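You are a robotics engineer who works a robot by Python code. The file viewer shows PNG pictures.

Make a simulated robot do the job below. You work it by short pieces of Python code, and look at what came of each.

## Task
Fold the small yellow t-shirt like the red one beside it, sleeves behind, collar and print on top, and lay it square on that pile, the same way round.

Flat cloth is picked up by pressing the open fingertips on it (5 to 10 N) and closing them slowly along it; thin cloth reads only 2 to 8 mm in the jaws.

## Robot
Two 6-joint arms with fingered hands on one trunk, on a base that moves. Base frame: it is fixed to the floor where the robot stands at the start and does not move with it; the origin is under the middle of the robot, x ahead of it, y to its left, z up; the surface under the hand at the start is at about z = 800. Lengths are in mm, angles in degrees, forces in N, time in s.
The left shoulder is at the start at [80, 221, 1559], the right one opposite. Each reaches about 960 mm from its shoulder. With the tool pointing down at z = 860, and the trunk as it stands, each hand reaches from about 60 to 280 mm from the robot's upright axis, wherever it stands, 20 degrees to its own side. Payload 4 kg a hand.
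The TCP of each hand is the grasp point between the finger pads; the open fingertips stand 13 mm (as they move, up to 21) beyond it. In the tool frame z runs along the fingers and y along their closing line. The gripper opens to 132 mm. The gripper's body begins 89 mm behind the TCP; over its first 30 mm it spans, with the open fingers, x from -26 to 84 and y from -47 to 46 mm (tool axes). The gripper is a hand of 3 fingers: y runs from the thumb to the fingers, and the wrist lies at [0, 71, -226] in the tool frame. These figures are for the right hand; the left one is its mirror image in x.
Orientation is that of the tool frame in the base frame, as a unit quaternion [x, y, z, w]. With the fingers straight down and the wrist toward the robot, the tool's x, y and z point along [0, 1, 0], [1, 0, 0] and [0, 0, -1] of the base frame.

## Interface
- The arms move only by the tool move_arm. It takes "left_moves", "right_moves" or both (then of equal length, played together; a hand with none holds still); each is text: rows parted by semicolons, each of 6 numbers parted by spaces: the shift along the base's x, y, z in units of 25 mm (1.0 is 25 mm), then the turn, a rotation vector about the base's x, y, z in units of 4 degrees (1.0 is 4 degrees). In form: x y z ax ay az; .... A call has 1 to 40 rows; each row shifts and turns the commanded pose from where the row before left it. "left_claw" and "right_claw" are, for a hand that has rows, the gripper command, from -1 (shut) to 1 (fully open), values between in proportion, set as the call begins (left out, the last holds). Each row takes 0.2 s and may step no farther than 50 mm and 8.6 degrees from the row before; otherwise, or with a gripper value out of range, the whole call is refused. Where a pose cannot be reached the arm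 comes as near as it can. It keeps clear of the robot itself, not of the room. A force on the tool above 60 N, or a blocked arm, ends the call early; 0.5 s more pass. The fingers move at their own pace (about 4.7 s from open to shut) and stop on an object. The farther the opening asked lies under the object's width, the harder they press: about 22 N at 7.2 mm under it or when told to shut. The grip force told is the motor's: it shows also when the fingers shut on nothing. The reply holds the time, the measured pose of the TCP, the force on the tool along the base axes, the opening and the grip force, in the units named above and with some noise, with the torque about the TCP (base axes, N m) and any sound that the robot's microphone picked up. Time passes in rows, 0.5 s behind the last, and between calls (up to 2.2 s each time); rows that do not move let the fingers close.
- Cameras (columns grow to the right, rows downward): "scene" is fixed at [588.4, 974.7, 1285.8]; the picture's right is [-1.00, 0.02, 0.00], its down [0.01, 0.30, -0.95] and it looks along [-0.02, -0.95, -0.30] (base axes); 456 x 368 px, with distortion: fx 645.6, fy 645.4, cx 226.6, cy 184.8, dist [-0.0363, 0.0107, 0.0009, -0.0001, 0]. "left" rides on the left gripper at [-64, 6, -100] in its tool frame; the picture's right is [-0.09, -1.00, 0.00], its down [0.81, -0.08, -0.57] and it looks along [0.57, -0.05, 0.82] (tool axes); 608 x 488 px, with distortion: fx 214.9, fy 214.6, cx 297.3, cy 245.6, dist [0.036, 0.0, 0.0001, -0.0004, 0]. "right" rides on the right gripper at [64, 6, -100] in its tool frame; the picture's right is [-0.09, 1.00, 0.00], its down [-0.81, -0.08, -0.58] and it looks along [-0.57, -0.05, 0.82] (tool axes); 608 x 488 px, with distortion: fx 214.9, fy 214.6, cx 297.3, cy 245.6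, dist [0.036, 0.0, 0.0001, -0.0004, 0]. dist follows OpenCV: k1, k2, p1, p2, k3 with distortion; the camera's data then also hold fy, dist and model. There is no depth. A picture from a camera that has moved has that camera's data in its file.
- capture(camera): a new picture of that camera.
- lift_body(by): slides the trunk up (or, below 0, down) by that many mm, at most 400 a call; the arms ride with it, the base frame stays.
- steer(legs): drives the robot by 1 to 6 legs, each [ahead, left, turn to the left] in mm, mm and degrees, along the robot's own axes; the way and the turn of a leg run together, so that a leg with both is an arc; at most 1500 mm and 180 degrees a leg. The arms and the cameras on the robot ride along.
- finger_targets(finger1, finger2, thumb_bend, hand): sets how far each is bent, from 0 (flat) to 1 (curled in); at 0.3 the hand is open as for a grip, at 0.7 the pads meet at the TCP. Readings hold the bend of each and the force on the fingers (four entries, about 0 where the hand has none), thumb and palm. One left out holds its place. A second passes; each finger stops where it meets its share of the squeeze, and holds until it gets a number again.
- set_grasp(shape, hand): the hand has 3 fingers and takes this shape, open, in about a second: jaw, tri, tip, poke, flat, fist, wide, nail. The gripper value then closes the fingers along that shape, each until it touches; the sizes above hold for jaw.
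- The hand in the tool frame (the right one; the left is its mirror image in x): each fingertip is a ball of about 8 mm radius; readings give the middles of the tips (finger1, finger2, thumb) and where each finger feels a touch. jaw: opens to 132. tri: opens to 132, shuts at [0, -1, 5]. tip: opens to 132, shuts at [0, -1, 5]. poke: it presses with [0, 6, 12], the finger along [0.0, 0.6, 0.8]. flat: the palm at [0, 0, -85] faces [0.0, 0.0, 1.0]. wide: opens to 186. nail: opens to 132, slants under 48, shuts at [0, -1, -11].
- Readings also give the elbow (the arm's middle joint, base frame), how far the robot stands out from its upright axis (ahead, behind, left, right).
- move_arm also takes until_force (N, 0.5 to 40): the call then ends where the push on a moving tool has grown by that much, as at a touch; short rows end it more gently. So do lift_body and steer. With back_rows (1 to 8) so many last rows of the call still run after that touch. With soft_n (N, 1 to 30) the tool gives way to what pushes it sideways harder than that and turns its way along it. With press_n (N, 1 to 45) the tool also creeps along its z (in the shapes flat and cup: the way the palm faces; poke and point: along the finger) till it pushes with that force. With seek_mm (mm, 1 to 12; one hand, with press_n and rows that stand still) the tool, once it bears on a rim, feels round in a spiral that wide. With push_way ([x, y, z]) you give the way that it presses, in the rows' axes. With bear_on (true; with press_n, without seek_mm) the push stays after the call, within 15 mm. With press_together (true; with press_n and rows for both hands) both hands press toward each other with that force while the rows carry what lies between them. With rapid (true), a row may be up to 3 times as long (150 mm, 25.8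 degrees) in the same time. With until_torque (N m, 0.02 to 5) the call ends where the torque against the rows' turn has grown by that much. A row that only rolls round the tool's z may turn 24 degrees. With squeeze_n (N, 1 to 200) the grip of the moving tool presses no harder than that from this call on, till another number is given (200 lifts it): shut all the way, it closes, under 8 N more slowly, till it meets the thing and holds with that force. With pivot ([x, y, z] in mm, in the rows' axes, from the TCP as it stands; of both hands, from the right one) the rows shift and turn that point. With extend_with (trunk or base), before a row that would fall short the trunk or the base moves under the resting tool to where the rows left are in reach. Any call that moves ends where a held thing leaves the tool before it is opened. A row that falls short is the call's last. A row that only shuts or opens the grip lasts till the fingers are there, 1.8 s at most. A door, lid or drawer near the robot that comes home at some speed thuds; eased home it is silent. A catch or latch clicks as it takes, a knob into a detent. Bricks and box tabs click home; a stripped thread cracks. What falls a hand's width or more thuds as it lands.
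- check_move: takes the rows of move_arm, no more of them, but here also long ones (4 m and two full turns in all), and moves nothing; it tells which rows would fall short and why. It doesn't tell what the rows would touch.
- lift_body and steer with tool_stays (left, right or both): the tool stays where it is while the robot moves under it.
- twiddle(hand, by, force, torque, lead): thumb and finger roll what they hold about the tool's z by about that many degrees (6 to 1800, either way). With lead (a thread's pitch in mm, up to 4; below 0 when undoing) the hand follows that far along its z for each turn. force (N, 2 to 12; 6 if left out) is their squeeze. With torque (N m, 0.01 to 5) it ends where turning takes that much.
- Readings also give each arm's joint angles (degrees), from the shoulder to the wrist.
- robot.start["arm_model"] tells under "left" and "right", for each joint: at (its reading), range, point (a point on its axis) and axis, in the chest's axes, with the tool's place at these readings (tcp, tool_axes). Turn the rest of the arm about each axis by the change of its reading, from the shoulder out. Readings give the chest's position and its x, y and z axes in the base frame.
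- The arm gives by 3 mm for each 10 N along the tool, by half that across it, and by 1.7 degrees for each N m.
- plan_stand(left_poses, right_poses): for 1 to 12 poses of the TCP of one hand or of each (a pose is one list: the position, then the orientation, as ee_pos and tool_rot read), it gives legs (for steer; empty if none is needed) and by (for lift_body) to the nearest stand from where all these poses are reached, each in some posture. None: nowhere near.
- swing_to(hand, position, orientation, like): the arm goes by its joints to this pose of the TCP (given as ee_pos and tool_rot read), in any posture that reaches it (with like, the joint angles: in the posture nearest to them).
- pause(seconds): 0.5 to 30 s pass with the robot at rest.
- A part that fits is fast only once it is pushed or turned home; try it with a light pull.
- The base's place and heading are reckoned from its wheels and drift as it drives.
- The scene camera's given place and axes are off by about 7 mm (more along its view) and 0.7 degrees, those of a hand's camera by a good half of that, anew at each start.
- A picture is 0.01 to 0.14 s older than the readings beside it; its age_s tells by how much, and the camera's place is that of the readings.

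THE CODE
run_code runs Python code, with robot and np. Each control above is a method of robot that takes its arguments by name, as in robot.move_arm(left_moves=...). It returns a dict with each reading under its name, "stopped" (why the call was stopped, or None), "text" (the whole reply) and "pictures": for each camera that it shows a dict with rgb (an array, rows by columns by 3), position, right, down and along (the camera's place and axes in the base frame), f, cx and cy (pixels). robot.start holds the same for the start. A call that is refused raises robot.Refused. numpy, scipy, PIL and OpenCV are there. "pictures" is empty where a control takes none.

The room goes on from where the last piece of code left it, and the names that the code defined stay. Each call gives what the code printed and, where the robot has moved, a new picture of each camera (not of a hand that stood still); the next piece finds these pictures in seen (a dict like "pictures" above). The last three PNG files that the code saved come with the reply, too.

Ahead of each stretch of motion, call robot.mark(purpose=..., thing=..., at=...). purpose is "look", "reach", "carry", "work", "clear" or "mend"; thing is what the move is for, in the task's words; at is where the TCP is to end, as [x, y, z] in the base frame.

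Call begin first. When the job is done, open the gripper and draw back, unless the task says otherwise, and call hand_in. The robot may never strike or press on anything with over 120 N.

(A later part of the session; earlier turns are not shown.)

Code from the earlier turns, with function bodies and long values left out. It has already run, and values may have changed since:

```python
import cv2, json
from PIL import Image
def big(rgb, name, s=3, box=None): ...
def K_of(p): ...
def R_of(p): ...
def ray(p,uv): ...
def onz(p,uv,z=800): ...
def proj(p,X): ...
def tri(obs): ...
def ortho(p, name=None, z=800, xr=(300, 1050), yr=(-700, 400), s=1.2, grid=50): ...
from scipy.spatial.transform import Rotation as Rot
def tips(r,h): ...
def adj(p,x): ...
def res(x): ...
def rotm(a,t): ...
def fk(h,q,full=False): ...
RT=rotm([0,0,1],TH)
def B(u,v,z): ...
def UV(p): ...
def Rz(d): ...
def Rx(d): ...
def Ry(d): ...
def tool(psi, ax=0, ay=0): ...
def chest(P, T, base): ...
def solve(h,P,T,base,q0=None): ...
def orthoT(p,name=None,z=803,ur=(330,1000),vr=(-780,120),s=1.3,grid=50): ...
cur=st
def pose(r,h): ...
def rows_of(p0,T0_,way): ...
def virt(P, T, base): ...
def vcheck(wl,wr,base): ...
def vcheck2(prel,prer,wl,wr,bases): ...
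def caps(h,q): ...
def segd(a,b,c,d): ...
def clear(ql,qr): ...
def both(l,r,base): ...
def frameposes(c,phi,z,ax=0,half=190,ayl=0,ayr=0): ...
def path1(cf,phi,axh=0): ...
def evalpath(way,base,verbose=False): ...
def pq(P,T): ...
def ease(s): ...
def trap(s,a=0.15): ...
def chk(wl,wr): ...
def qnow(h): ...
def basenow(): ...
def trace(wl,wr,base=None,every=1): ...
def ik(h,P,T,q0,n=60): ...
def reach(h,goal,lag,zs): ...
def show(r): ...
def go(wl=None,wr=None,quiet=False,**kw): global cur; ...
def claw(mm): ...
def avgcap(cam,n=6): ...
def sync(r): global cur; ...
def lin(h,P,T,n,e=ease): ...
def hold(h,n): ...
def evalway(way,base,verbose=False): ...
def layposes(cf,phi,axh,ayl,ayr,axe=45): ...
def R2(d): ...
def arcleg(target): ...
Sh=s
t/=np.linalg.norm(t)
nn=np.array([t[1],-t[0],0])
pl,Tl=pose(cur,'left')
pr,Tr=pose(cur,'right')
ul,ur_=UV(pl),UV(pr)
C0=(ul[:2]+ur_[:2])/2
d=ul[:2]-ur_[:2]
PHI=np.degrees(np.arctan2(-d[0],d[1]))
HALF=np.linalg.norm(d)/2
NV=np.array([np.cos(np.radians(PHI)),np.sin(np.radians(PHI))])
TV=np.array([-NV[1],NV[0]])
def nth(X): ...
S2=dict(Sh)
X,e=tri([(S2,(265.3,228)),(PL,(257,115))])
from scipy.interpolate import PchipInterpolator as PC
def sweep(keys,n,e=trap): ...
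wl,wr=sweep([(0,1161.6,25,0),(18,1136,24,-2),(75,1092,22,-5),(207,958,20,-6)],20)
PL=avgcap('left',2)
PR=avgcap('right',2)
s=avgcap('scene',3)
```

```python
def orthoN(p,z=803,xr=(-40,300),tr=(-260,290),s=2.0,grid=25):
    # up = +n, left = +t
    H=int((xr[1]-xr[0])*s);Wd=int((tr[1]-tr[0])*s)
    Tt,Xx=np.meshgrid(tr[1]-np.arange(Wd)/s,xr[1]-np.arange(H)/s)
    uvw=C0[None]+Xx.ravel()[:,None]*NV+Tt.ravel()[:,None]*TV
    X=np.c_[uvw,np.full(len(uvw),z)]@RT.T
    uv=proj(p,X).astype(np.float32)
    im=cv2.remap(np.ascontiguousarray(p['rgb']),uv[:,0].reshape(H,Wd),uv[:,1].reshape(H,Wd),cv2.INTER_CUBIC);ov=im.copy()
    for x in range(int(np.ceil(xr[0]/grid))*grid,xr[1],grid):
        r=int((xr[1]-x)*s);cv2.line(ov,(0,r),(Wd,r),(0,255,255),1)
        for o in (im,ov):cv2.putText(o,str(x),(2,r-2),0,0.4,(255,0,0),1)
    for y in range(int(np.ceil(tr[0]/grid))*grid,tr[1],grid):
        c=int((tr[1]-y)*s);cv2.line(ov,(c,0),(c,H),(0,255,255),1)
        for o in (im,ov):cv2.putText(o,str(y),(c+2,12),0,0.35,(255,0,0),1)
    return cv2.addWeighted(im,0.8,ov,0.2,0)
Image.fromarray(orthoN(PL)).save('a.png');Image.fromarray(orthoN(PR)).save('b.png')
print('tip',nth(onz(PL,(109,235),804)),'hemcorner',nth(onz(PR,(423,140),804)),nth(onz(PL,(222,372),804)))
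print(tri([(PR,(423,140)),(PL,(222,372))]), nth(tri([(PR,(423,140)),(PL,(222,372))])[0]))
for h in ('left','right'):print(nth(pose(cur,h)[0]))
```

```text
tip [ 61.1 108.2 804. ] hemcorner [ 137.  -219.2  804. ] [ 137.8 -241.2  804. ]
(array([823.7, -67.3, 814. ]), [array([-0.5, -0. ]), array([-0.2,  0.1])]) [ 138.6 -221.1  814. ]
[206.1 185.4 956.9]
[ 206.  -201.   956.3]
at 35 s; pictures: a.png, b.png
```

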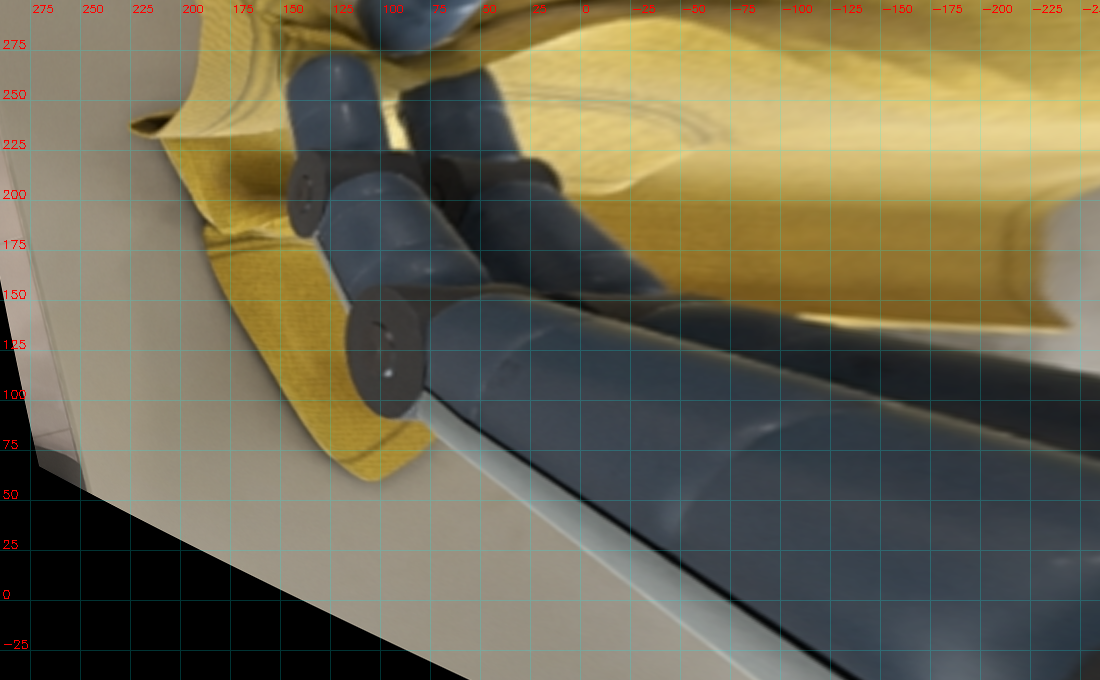

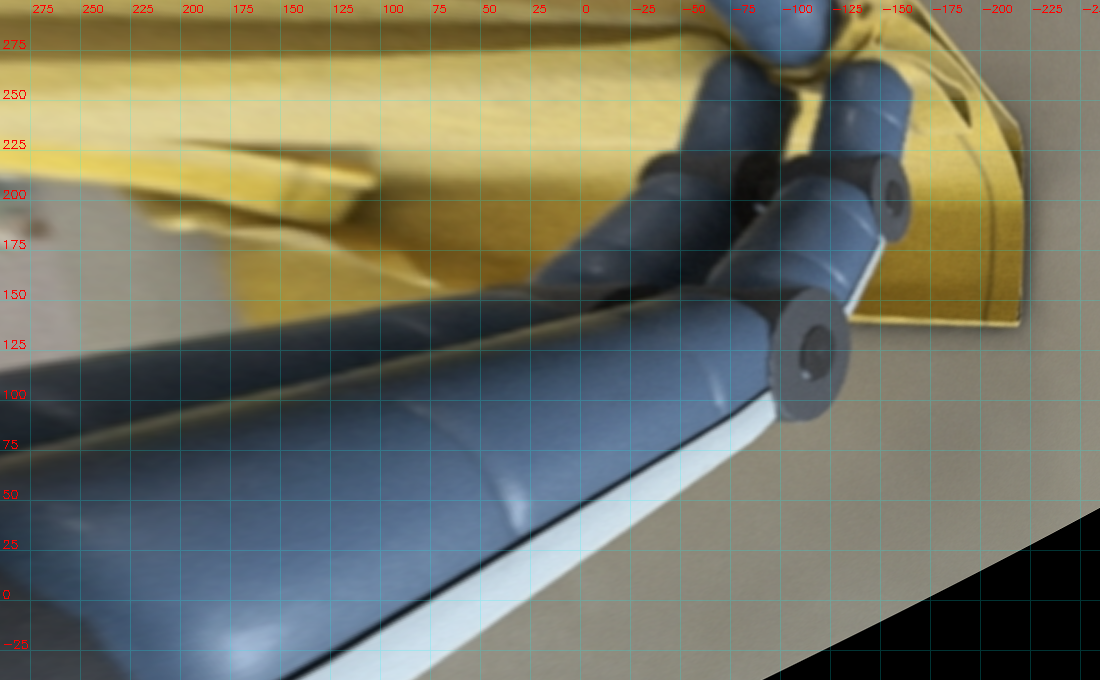

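```python
def sweep2(keys,n,e=trap):
    # keys: x, z, lean, t, extra turn
    keys=np.array(keys,float);L=np.r_[0,np.cumsum(np.linalg.norm(np.diff(keys[:,:2],axis=0),axis=1))];f=PC(L/L[-1],keys)
    wl=[];wr=[]
    for i in range(1,n+1):
        x,z,ax,tt,dp=f(e(i/n));l,r=frameposes(C0+NV*x+TV*tt,PHI+dp,z,ax,HALF);wl.append(l);wr.append(r)
    return wl,wr
wl,wr=sweep2([(207,958,20,-6,0),(165,927,27,-6,-0.7),(120,882,37,-6,-1.5),(75,833,45,-6,-2.0)],18)
print(nth(wl[-1][0]),nth(wr[-1][0]))
trace(wl,wr,every=4);c=chk(wl,wr);print(c)
if 'every row' in c:
    robot.mark(purpose='work',thing='yellow t-shirt, lay the front over both sides',at=[float(x) for x in wl[-1][0]])
    r=go(wl,wr)
    PL=avgcap('left',2);PR=avgcap('right',2);s=avgcap('scene',3)
    big(PL['rgb'],'a.png',2.4,(100,40,608,440));big(PR['rgb'],'b.png',2.4,(0,40,510,440));big(s['rgb'],'c.png',3.6,(30,150,410,350))
```

```text
[ 81.7 187.1 833. ] [  68.3 -199.1  833. ]
0 [ -39.   35.   59.  -53.  -62. -114.] 0 53 [ 28.  48.  36.  54. -47. 111.] 0 34 (193, 'wrist', 'up')
4 [ -43.   30.   61.  -61.  -62. -106.] 0 53 [ 31.  39.  46.  62. -49. 106.] 0 44 (179, 'wrist', 'up')
8 [-48.  26.  59. -74. -62. -93.] 0 53 [ 36.  32.  49.  76. -49.  92.] 0 47 (170, 'wrist', 'up')
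12 [-52.  25.  51. -86. -65. -79.] 0 49 [ 40.  29.  44.  90. -52.  76.] 0 42 (161, 'wrist', 'up')
16 [-56.  27.  38. -94. -69. -65.] 0 36 [ 43.  30.  33. 101. -58.  61.] 0 31 (174, 'wrist', 'up')
17 [-56.  27.  37. -94. -70. -65.] 0 35 [ 43.  30.  32. 102. -59.  60.] 0 30 (176, 'wrist', 'up')
every row is in reach
left uvz [ 384.7 -190.6  832. ] F [ 2.  -1.7  0.1] open 1.3 grip 22.0 ff [0.0, 0.1, 0.0, 0.0, 0.1, 0.0] tips [[-12.2, 5.8, 4.8], [11.6, 8.7, 4.2], [-0.2, -8.9, 3.0]] q [-56.5, 27.5, 0.0, 37.2, -93.9, -70.1, -64.8]
right uvz [ 756.9 -295.   831.6] F [-2.1  1.1 -0.4] open 0.0 grip 22.2 ff [0.0, 0.0, 0.0, 0.0, 0.0, 0.0] tips [[12.0, 8.5, 5.6], [-12.8, 7.2, 5.3], [0.2, -6.3, 4.2]] q [43.7, 30.0, 0.0, 32.9, 101.5, -58.9, 60.9]
t 39.4 stopped None base [103.9, -599.5, 72.1] chest [105.6, -596.6, 1438.6] out [670.0, 290.0, 320.0, 630.0] []
at 40 s; pictures: scene, right, left, a.png, b.png, c.png
```

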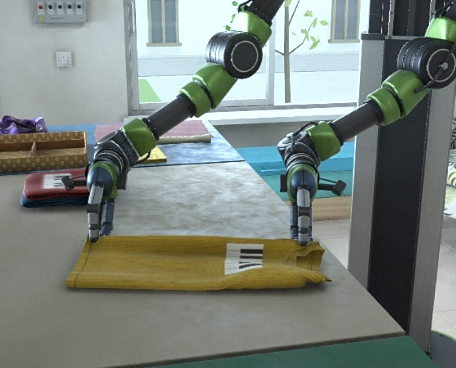

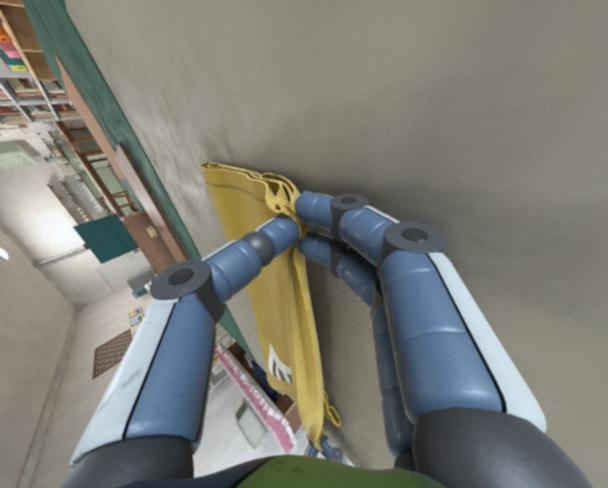

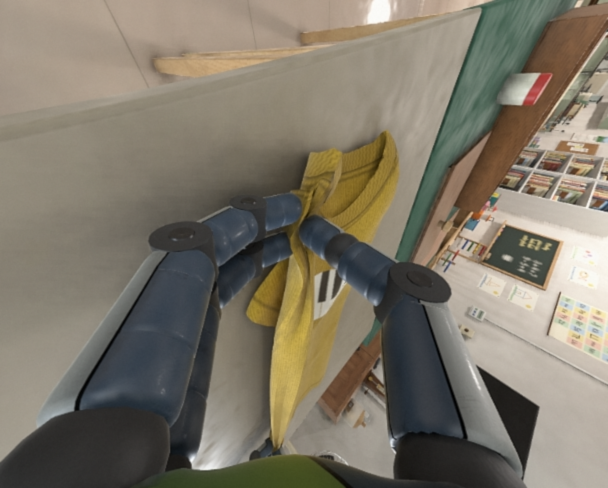

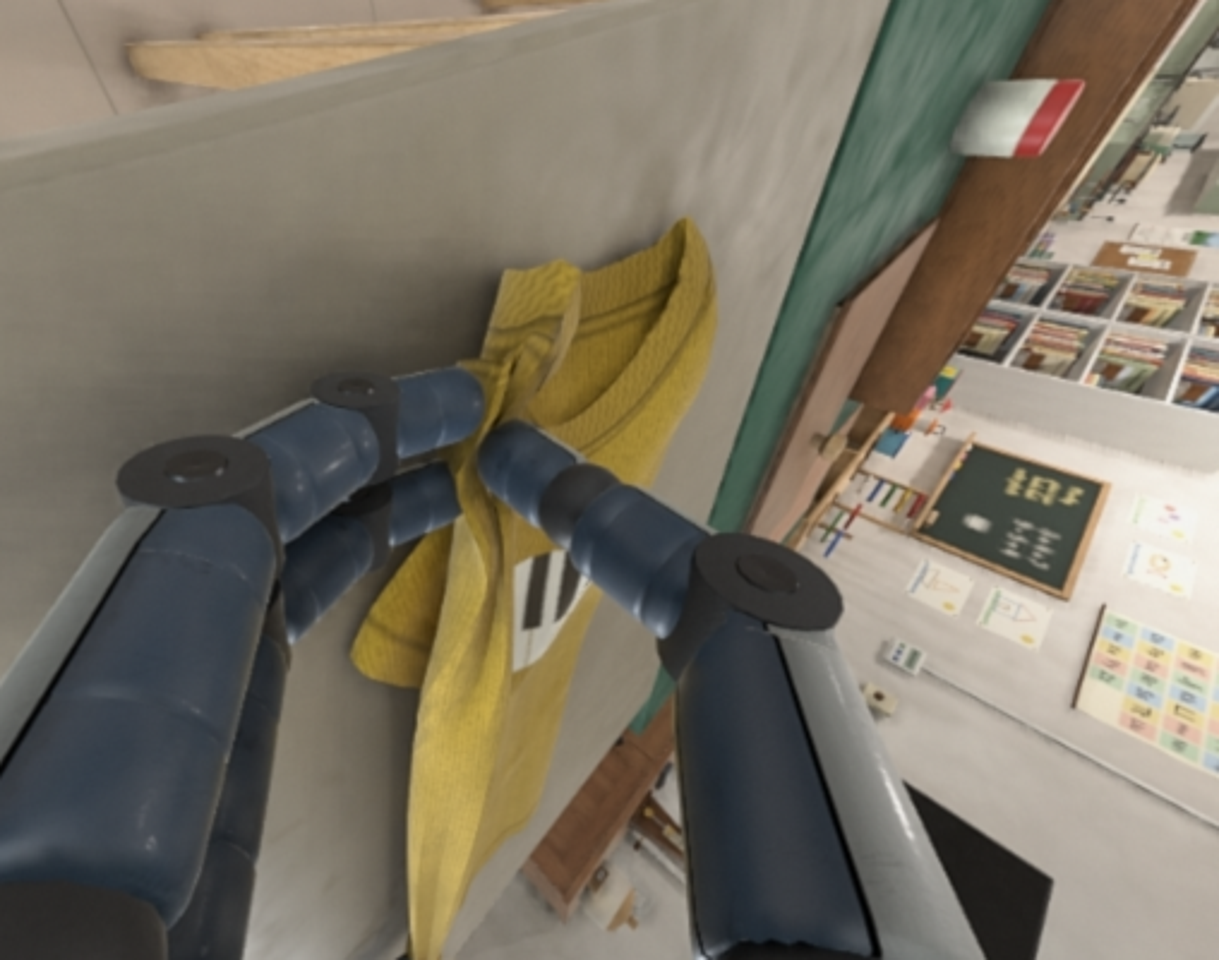

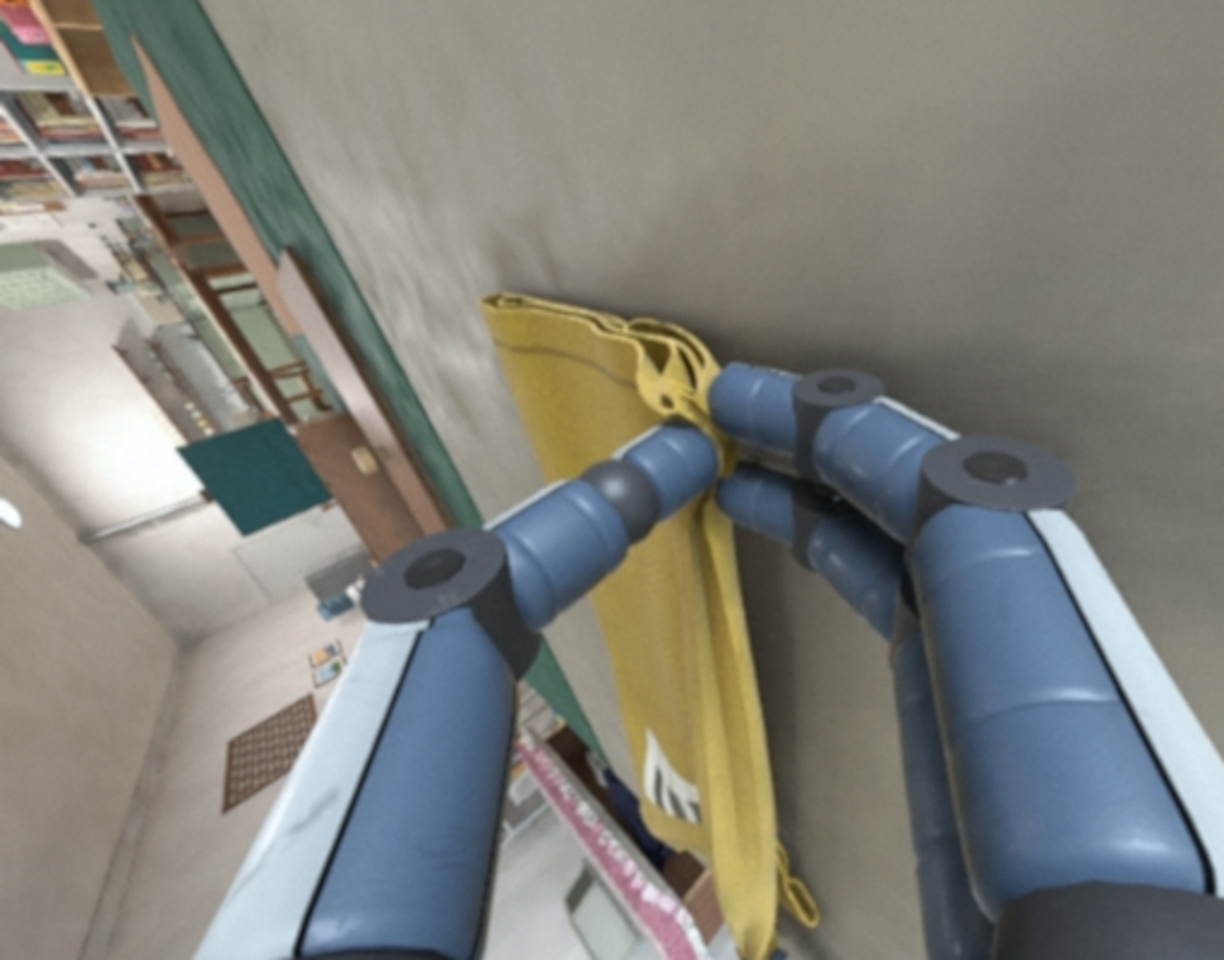

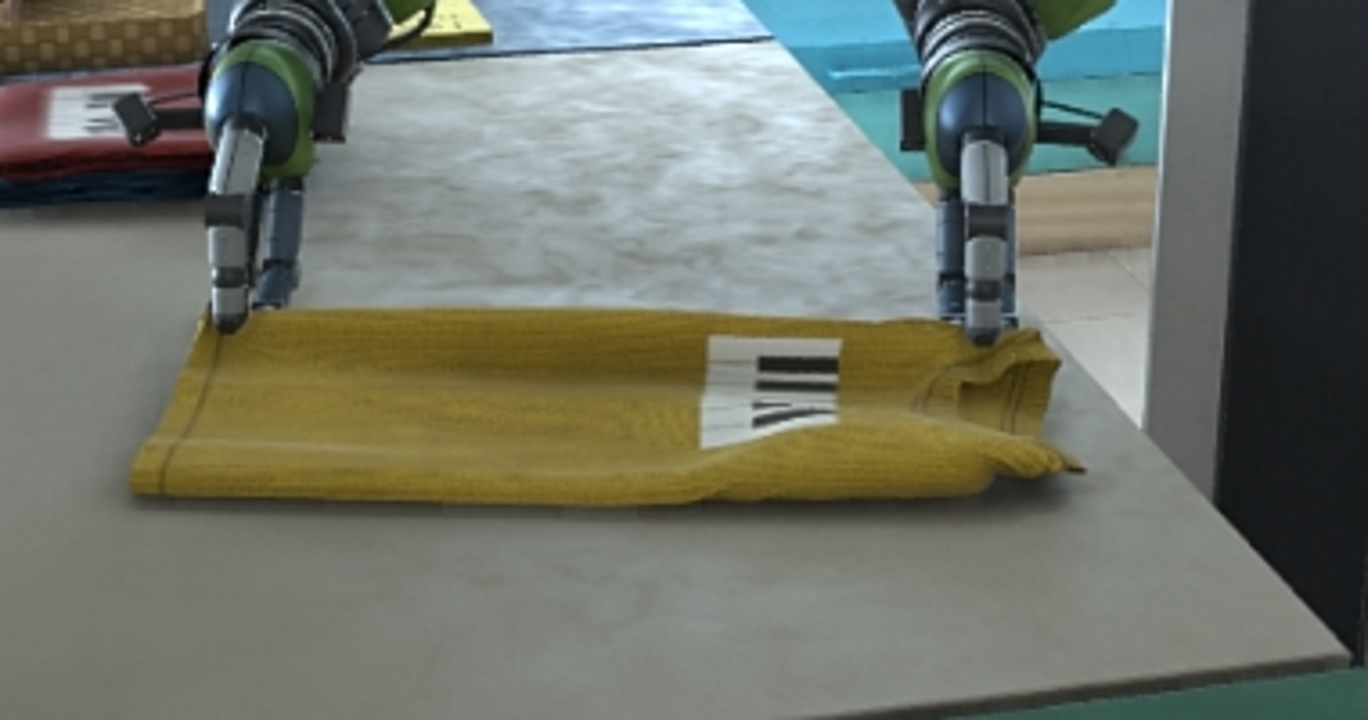

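```python
def s2(p): 
    q=dict(p);q['position']=p['position']+B(-7,0,0);return q
s=s2(avgcap('scene',8));PL=avgcap('left',4);PR=avgcap('right',4)
big(s['rgb'],'a.png',9,(195,225,345,305))
for h in ('left','right'):
    T=tips(cur,h);print(h,np.round(proj(s,T),1))
a=orthoN(s,z=808,xr=(20,280),s=2.0);Image.fromarray(a).save('b.png')
big(PL['rgb'],'c.png',4.5,(220,110,420,350))
print('tip',nth(onz(PL,(247,314),804)),'hemB',nth(onz(PR,(201,165),808)))
```

```text
left [[308.4 246.1]
 [295.3 246.1]
 [302.5 242. ]]
right [[ 87.9 241.7]
 [100.8 241.6]
 [ 92.5 238.1]]
tip [ 60.2 107.2 804. ] hemB [ 228.8 -218.4  808. ]
at 40 s; pictures: a.png, b.png, c.png
```

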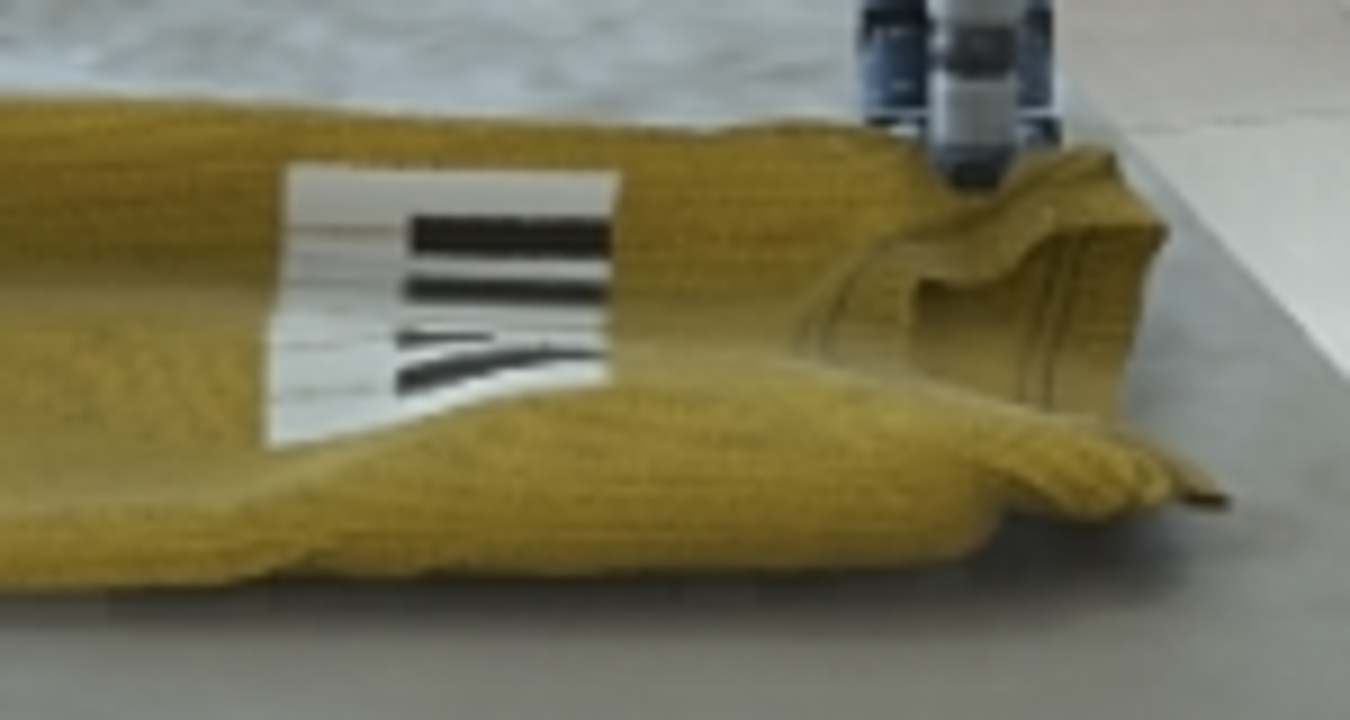

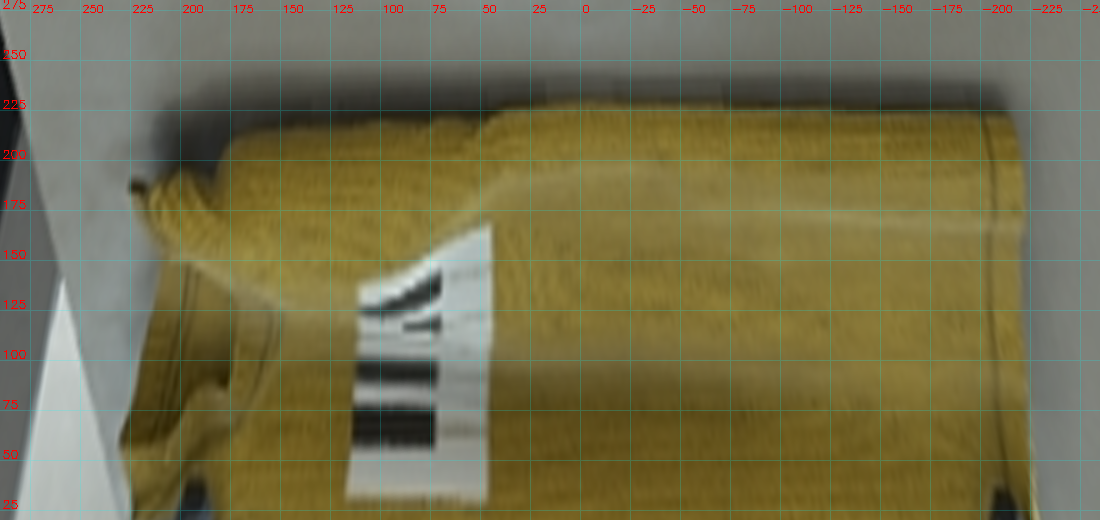

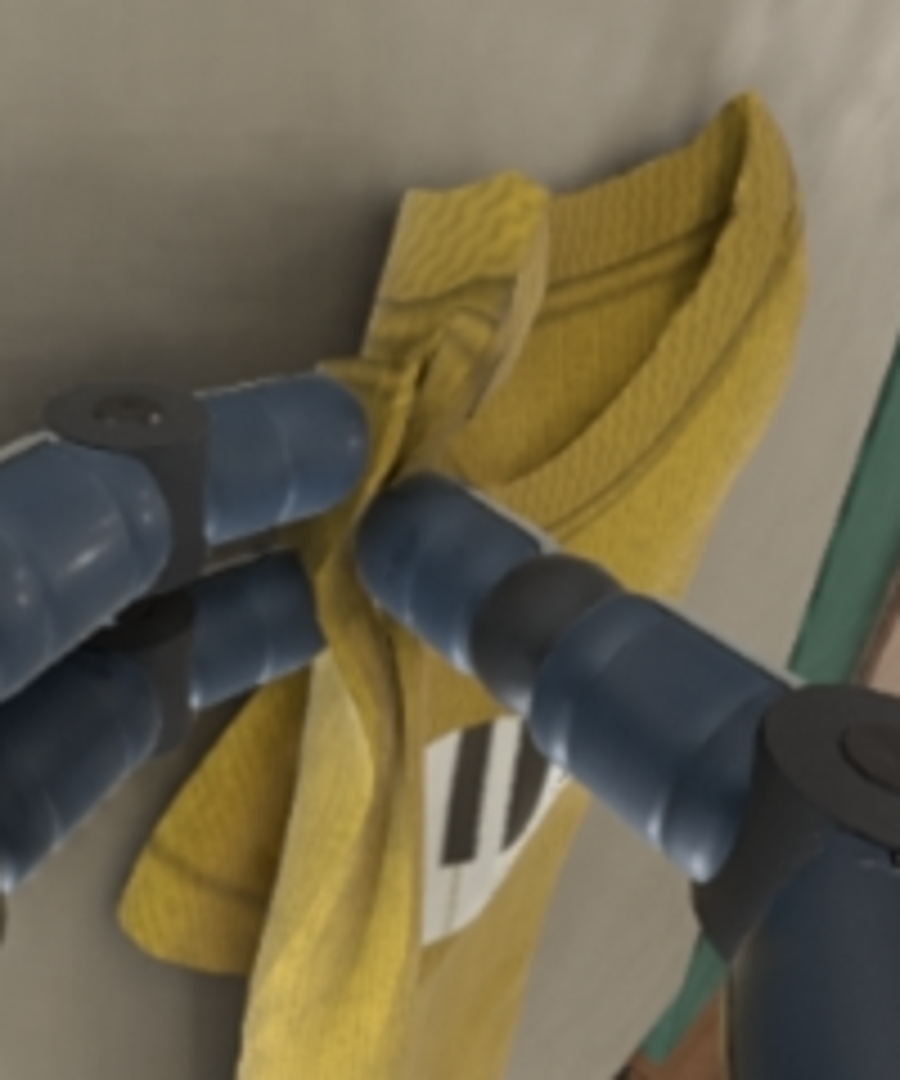

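```python
big(PR['rgb'],'a.png',8,(245,320,355,445));big(PR['rgb'],'b.png',9,(190,150,320,250));big(s['rgb'],'c.png',9,(55,225,205,305))
for nme,obs in dict(hemB=[(s,(66.4,282.3)),(PR,(201.5,165))],print_far_low=[(s,(224.2,273.9)),(PR,(268.5,344))],print_near_low=[(s,(226.5,242.8)),(PL,(314,319))],print_near_top=[(s,(263.4,243.8)),(PL,(314,275))],collar_far=[(s,(331,280.3)),(PL,(386,131))]).items():
    X,e=tri(obs);print(nme,nth(X),e)
```

```text
hemB [ 215.1 -218.3  812.1] [array([-1.5, -0. ]), array([1.4, 2.6])]
print_far_low [185.4  44.9 816.8] [array([-0. ,  0.1]), array([-0. ,  0.1])]
print_near_low [120.1  54.1 834.3] [array([3.5, 6.2]), array([ 3.9, 12.7])]
print_near_top [109.4 121.7 831.1] [array([4.4, 4.9]), array([ 3. , 14.4])]
collar_far [194.4 225.9 811.5] [array([1. , 0.1]), array([-0.9,  2.3])]
at 40 s; pictures: a.png, b.png, c.png
```

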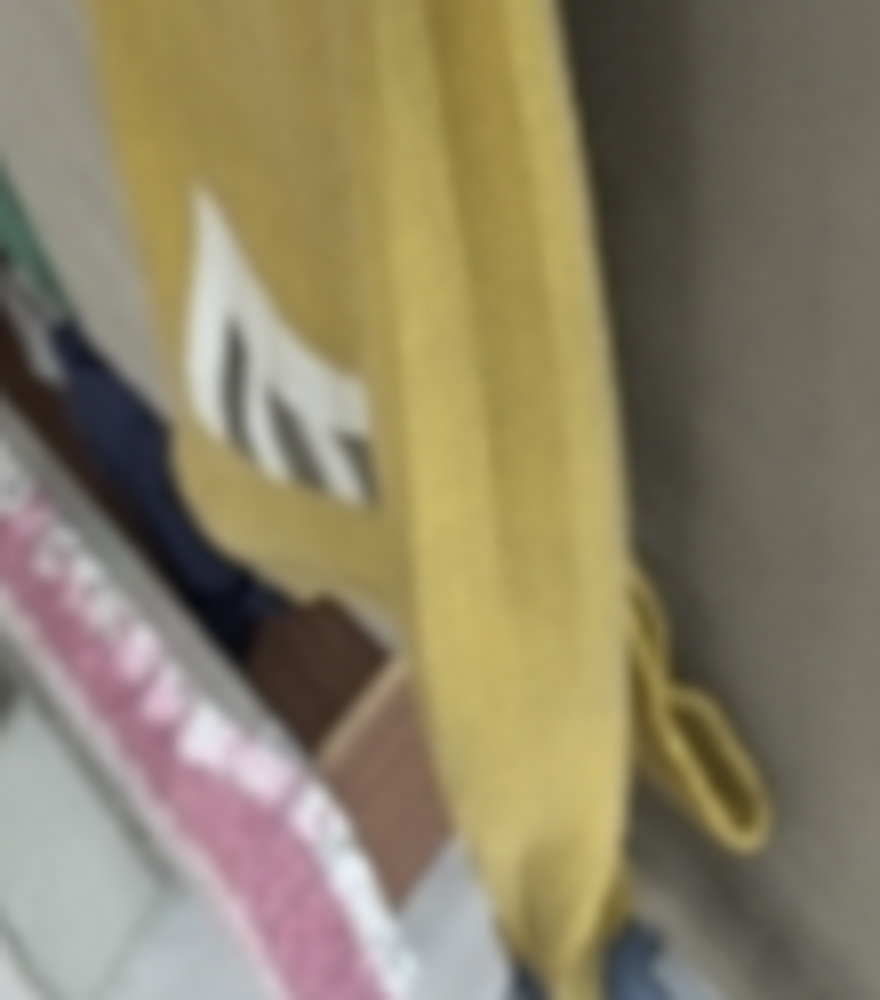

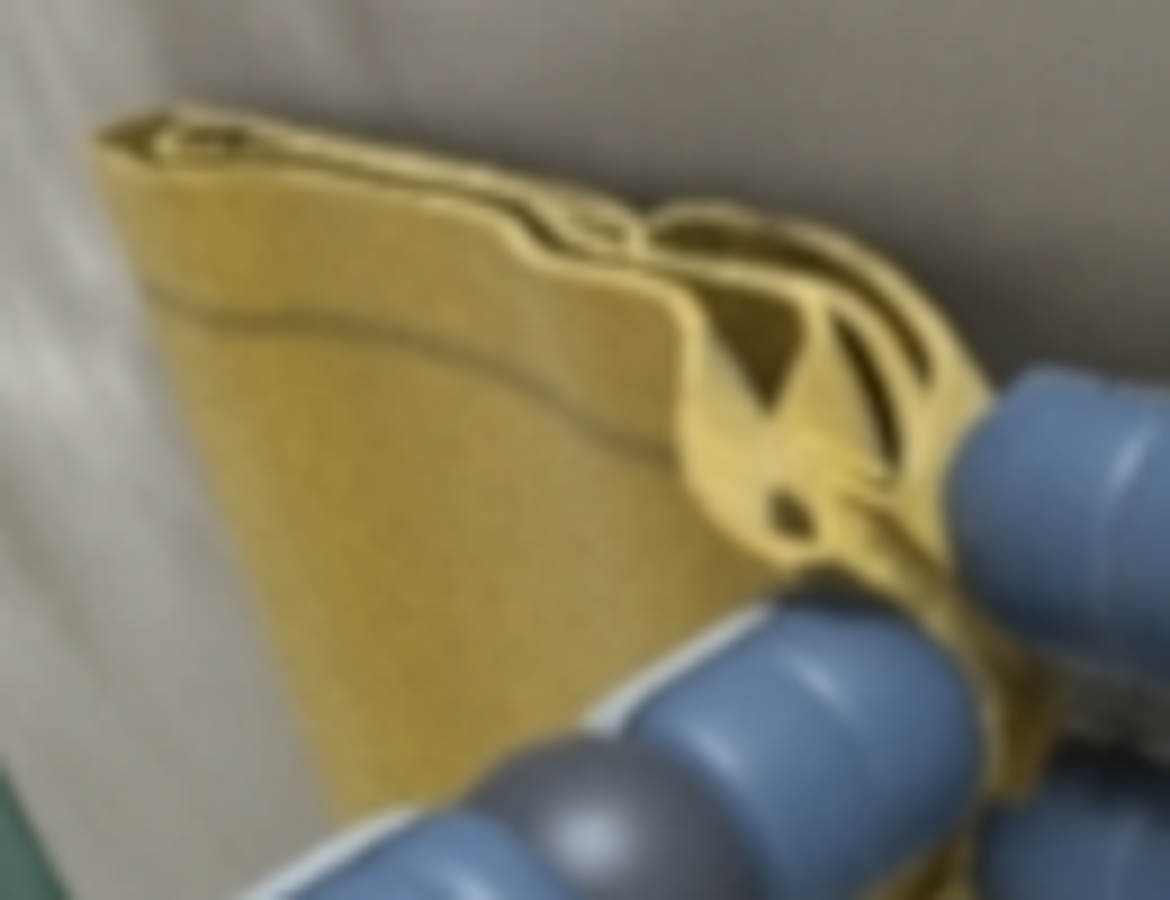

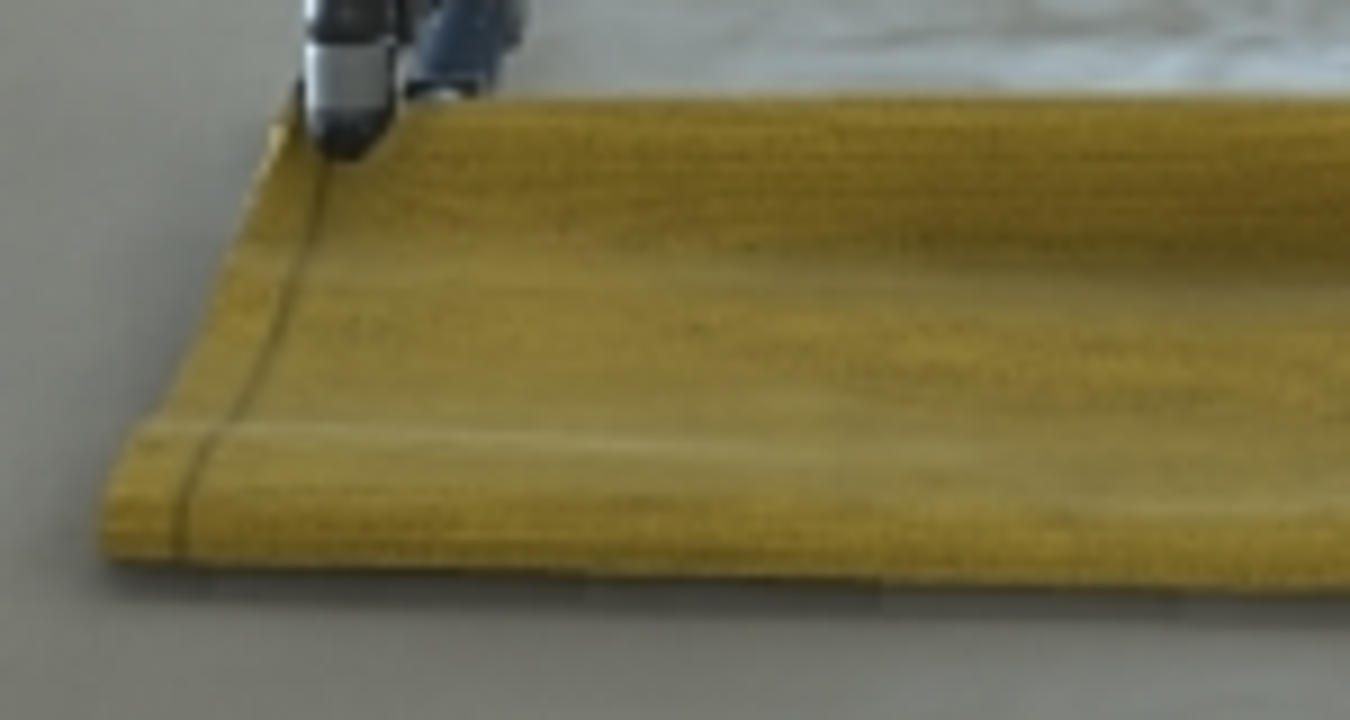

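```python
wl,wr=sweep2([(75,833,45,-6,-2.0),(68,836,45,-6,-0.9),(61.5,832,45,-6,0.1)],6,ease)
print(nth(wl[-1][0]),nth(wr[-1][0]))
c=chk(wl,wr);print(c)
if 'every row' in c:
    r=go(wl,wr)
    PL=avgcap('left',3);PR=avgcap('right',3);s=s2(avgcap('scene',6))
    big(PL['rgb'],'a.png',4,(220,110,420,350));big(PR['rgb'],'b.png',3.5,(180,140,380,450));big(s['rgb'],'c.png',4.6,(50,215,345,305))
    print('tip',nth(onz(PL,(247,314),804)))
```

```text
[ 61.2 187.2 832. ] [  61.8 -199.2  832. ]
every row is in reach
left uvz [ 379.7 -209.7  830.9] F [ 2.  -1.8  0. ] open 1.3 grip 22.1 ff [0.0, 0.0, 0.0, 0.1, 0.1, 0.0] tips [[-12.2, 5.8, 4.8], [11.6, 8.7, 4.2], [-0.2, -8.9, 3.0]] q [-58.9, 28.0, 0.0, 36.1, -92.3, -74.0, -64.5]
right uvz [ 755.5 -300.9  830.1] F [-2.   1.1 -0.8] open 0.0 grip 22.2 ff [0.0, 0.0, 0.0, 0.0, 0.0, 0.0] tips [[12.0, 8.5, 5.6], [-12.8, 7.2, 5.3], [0.2, -6.3, 4.2]] q [44.7, 31.3, 0.0, 30.4, 100.3, -61.4, 60.6]
t 41.5 stopped None base [103.9, -599.5, 72.1] chest [105.8, -596.6, 1438.6] out [660.0, 290.0, 320.0, 640.0] []
tip [ 42.5 108.5 804. ]
at 42 s; pictures: scene, right, left, a.png, b.png, c.png
```

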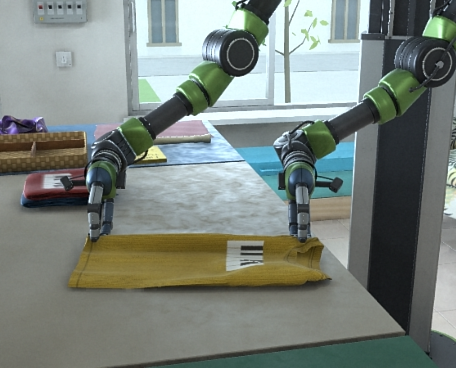

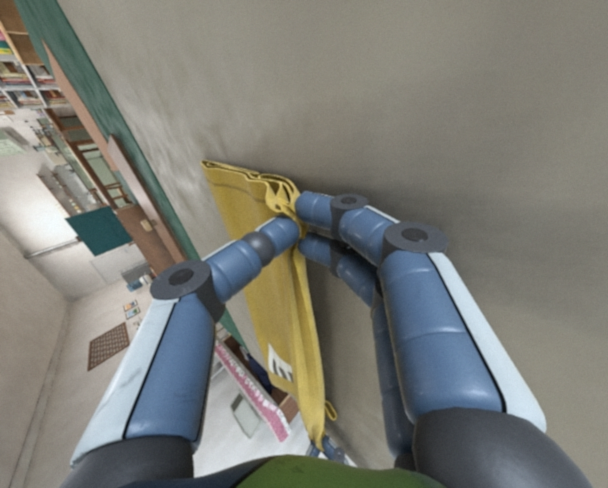

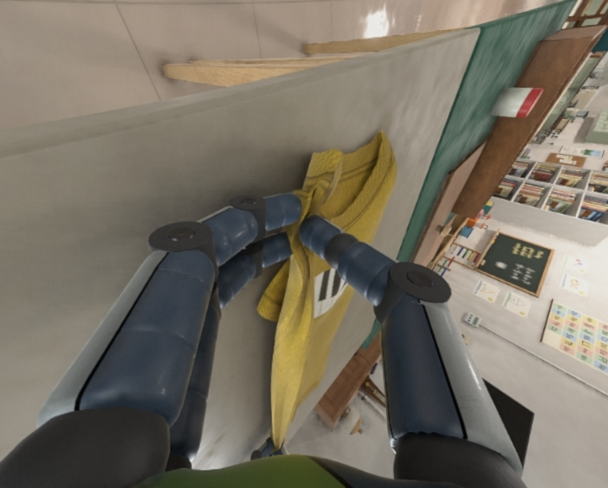

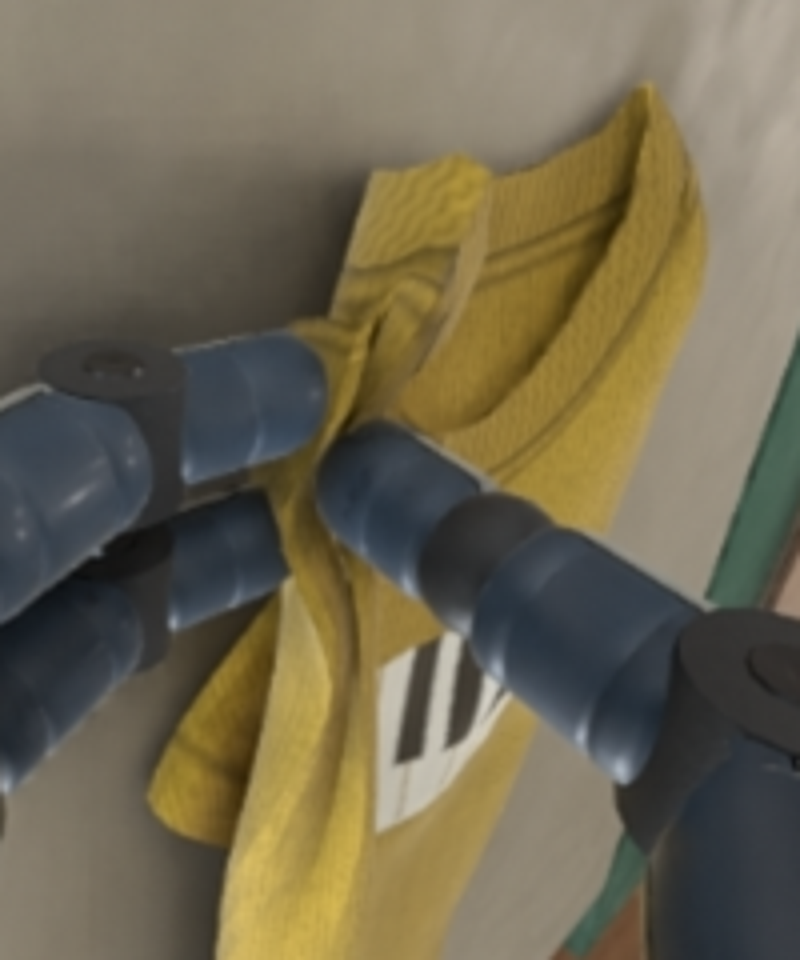

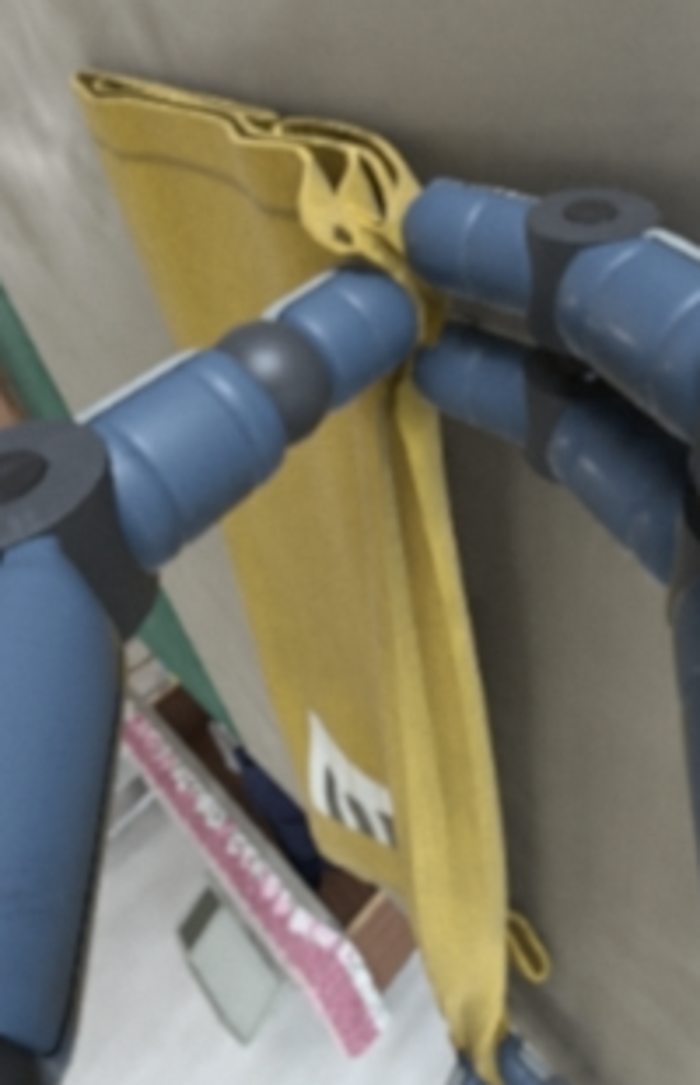

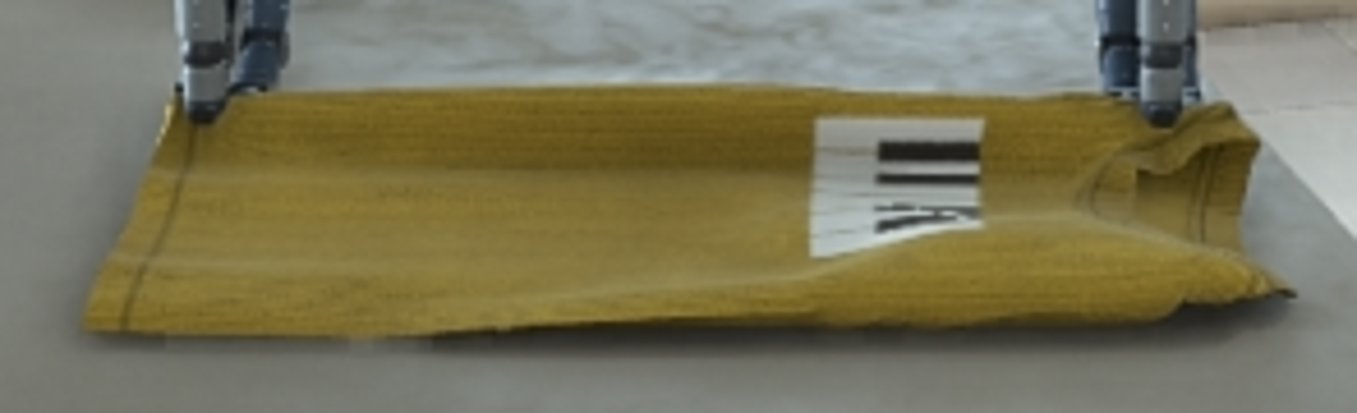

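```python
big(s['rgb'],'a.png',9,(195,225,345,305));big(PR['rgb'],'b.png',8,(245,320,355,445))
Image.fromarray(orthoN(s,z=808,xr=(0,260),s=2.0)).save('c.png')
print('tip',nth(onz(PL,(257.5,309),804)),'hemB',nth(onz(PR,(201.3,162),811)))
```

```text
tip [ 52.3 106.3 804. ] hemB [ 206.4 -219.6  811. ]
at 42 s; pictures: a.png, b.png, c.png
```

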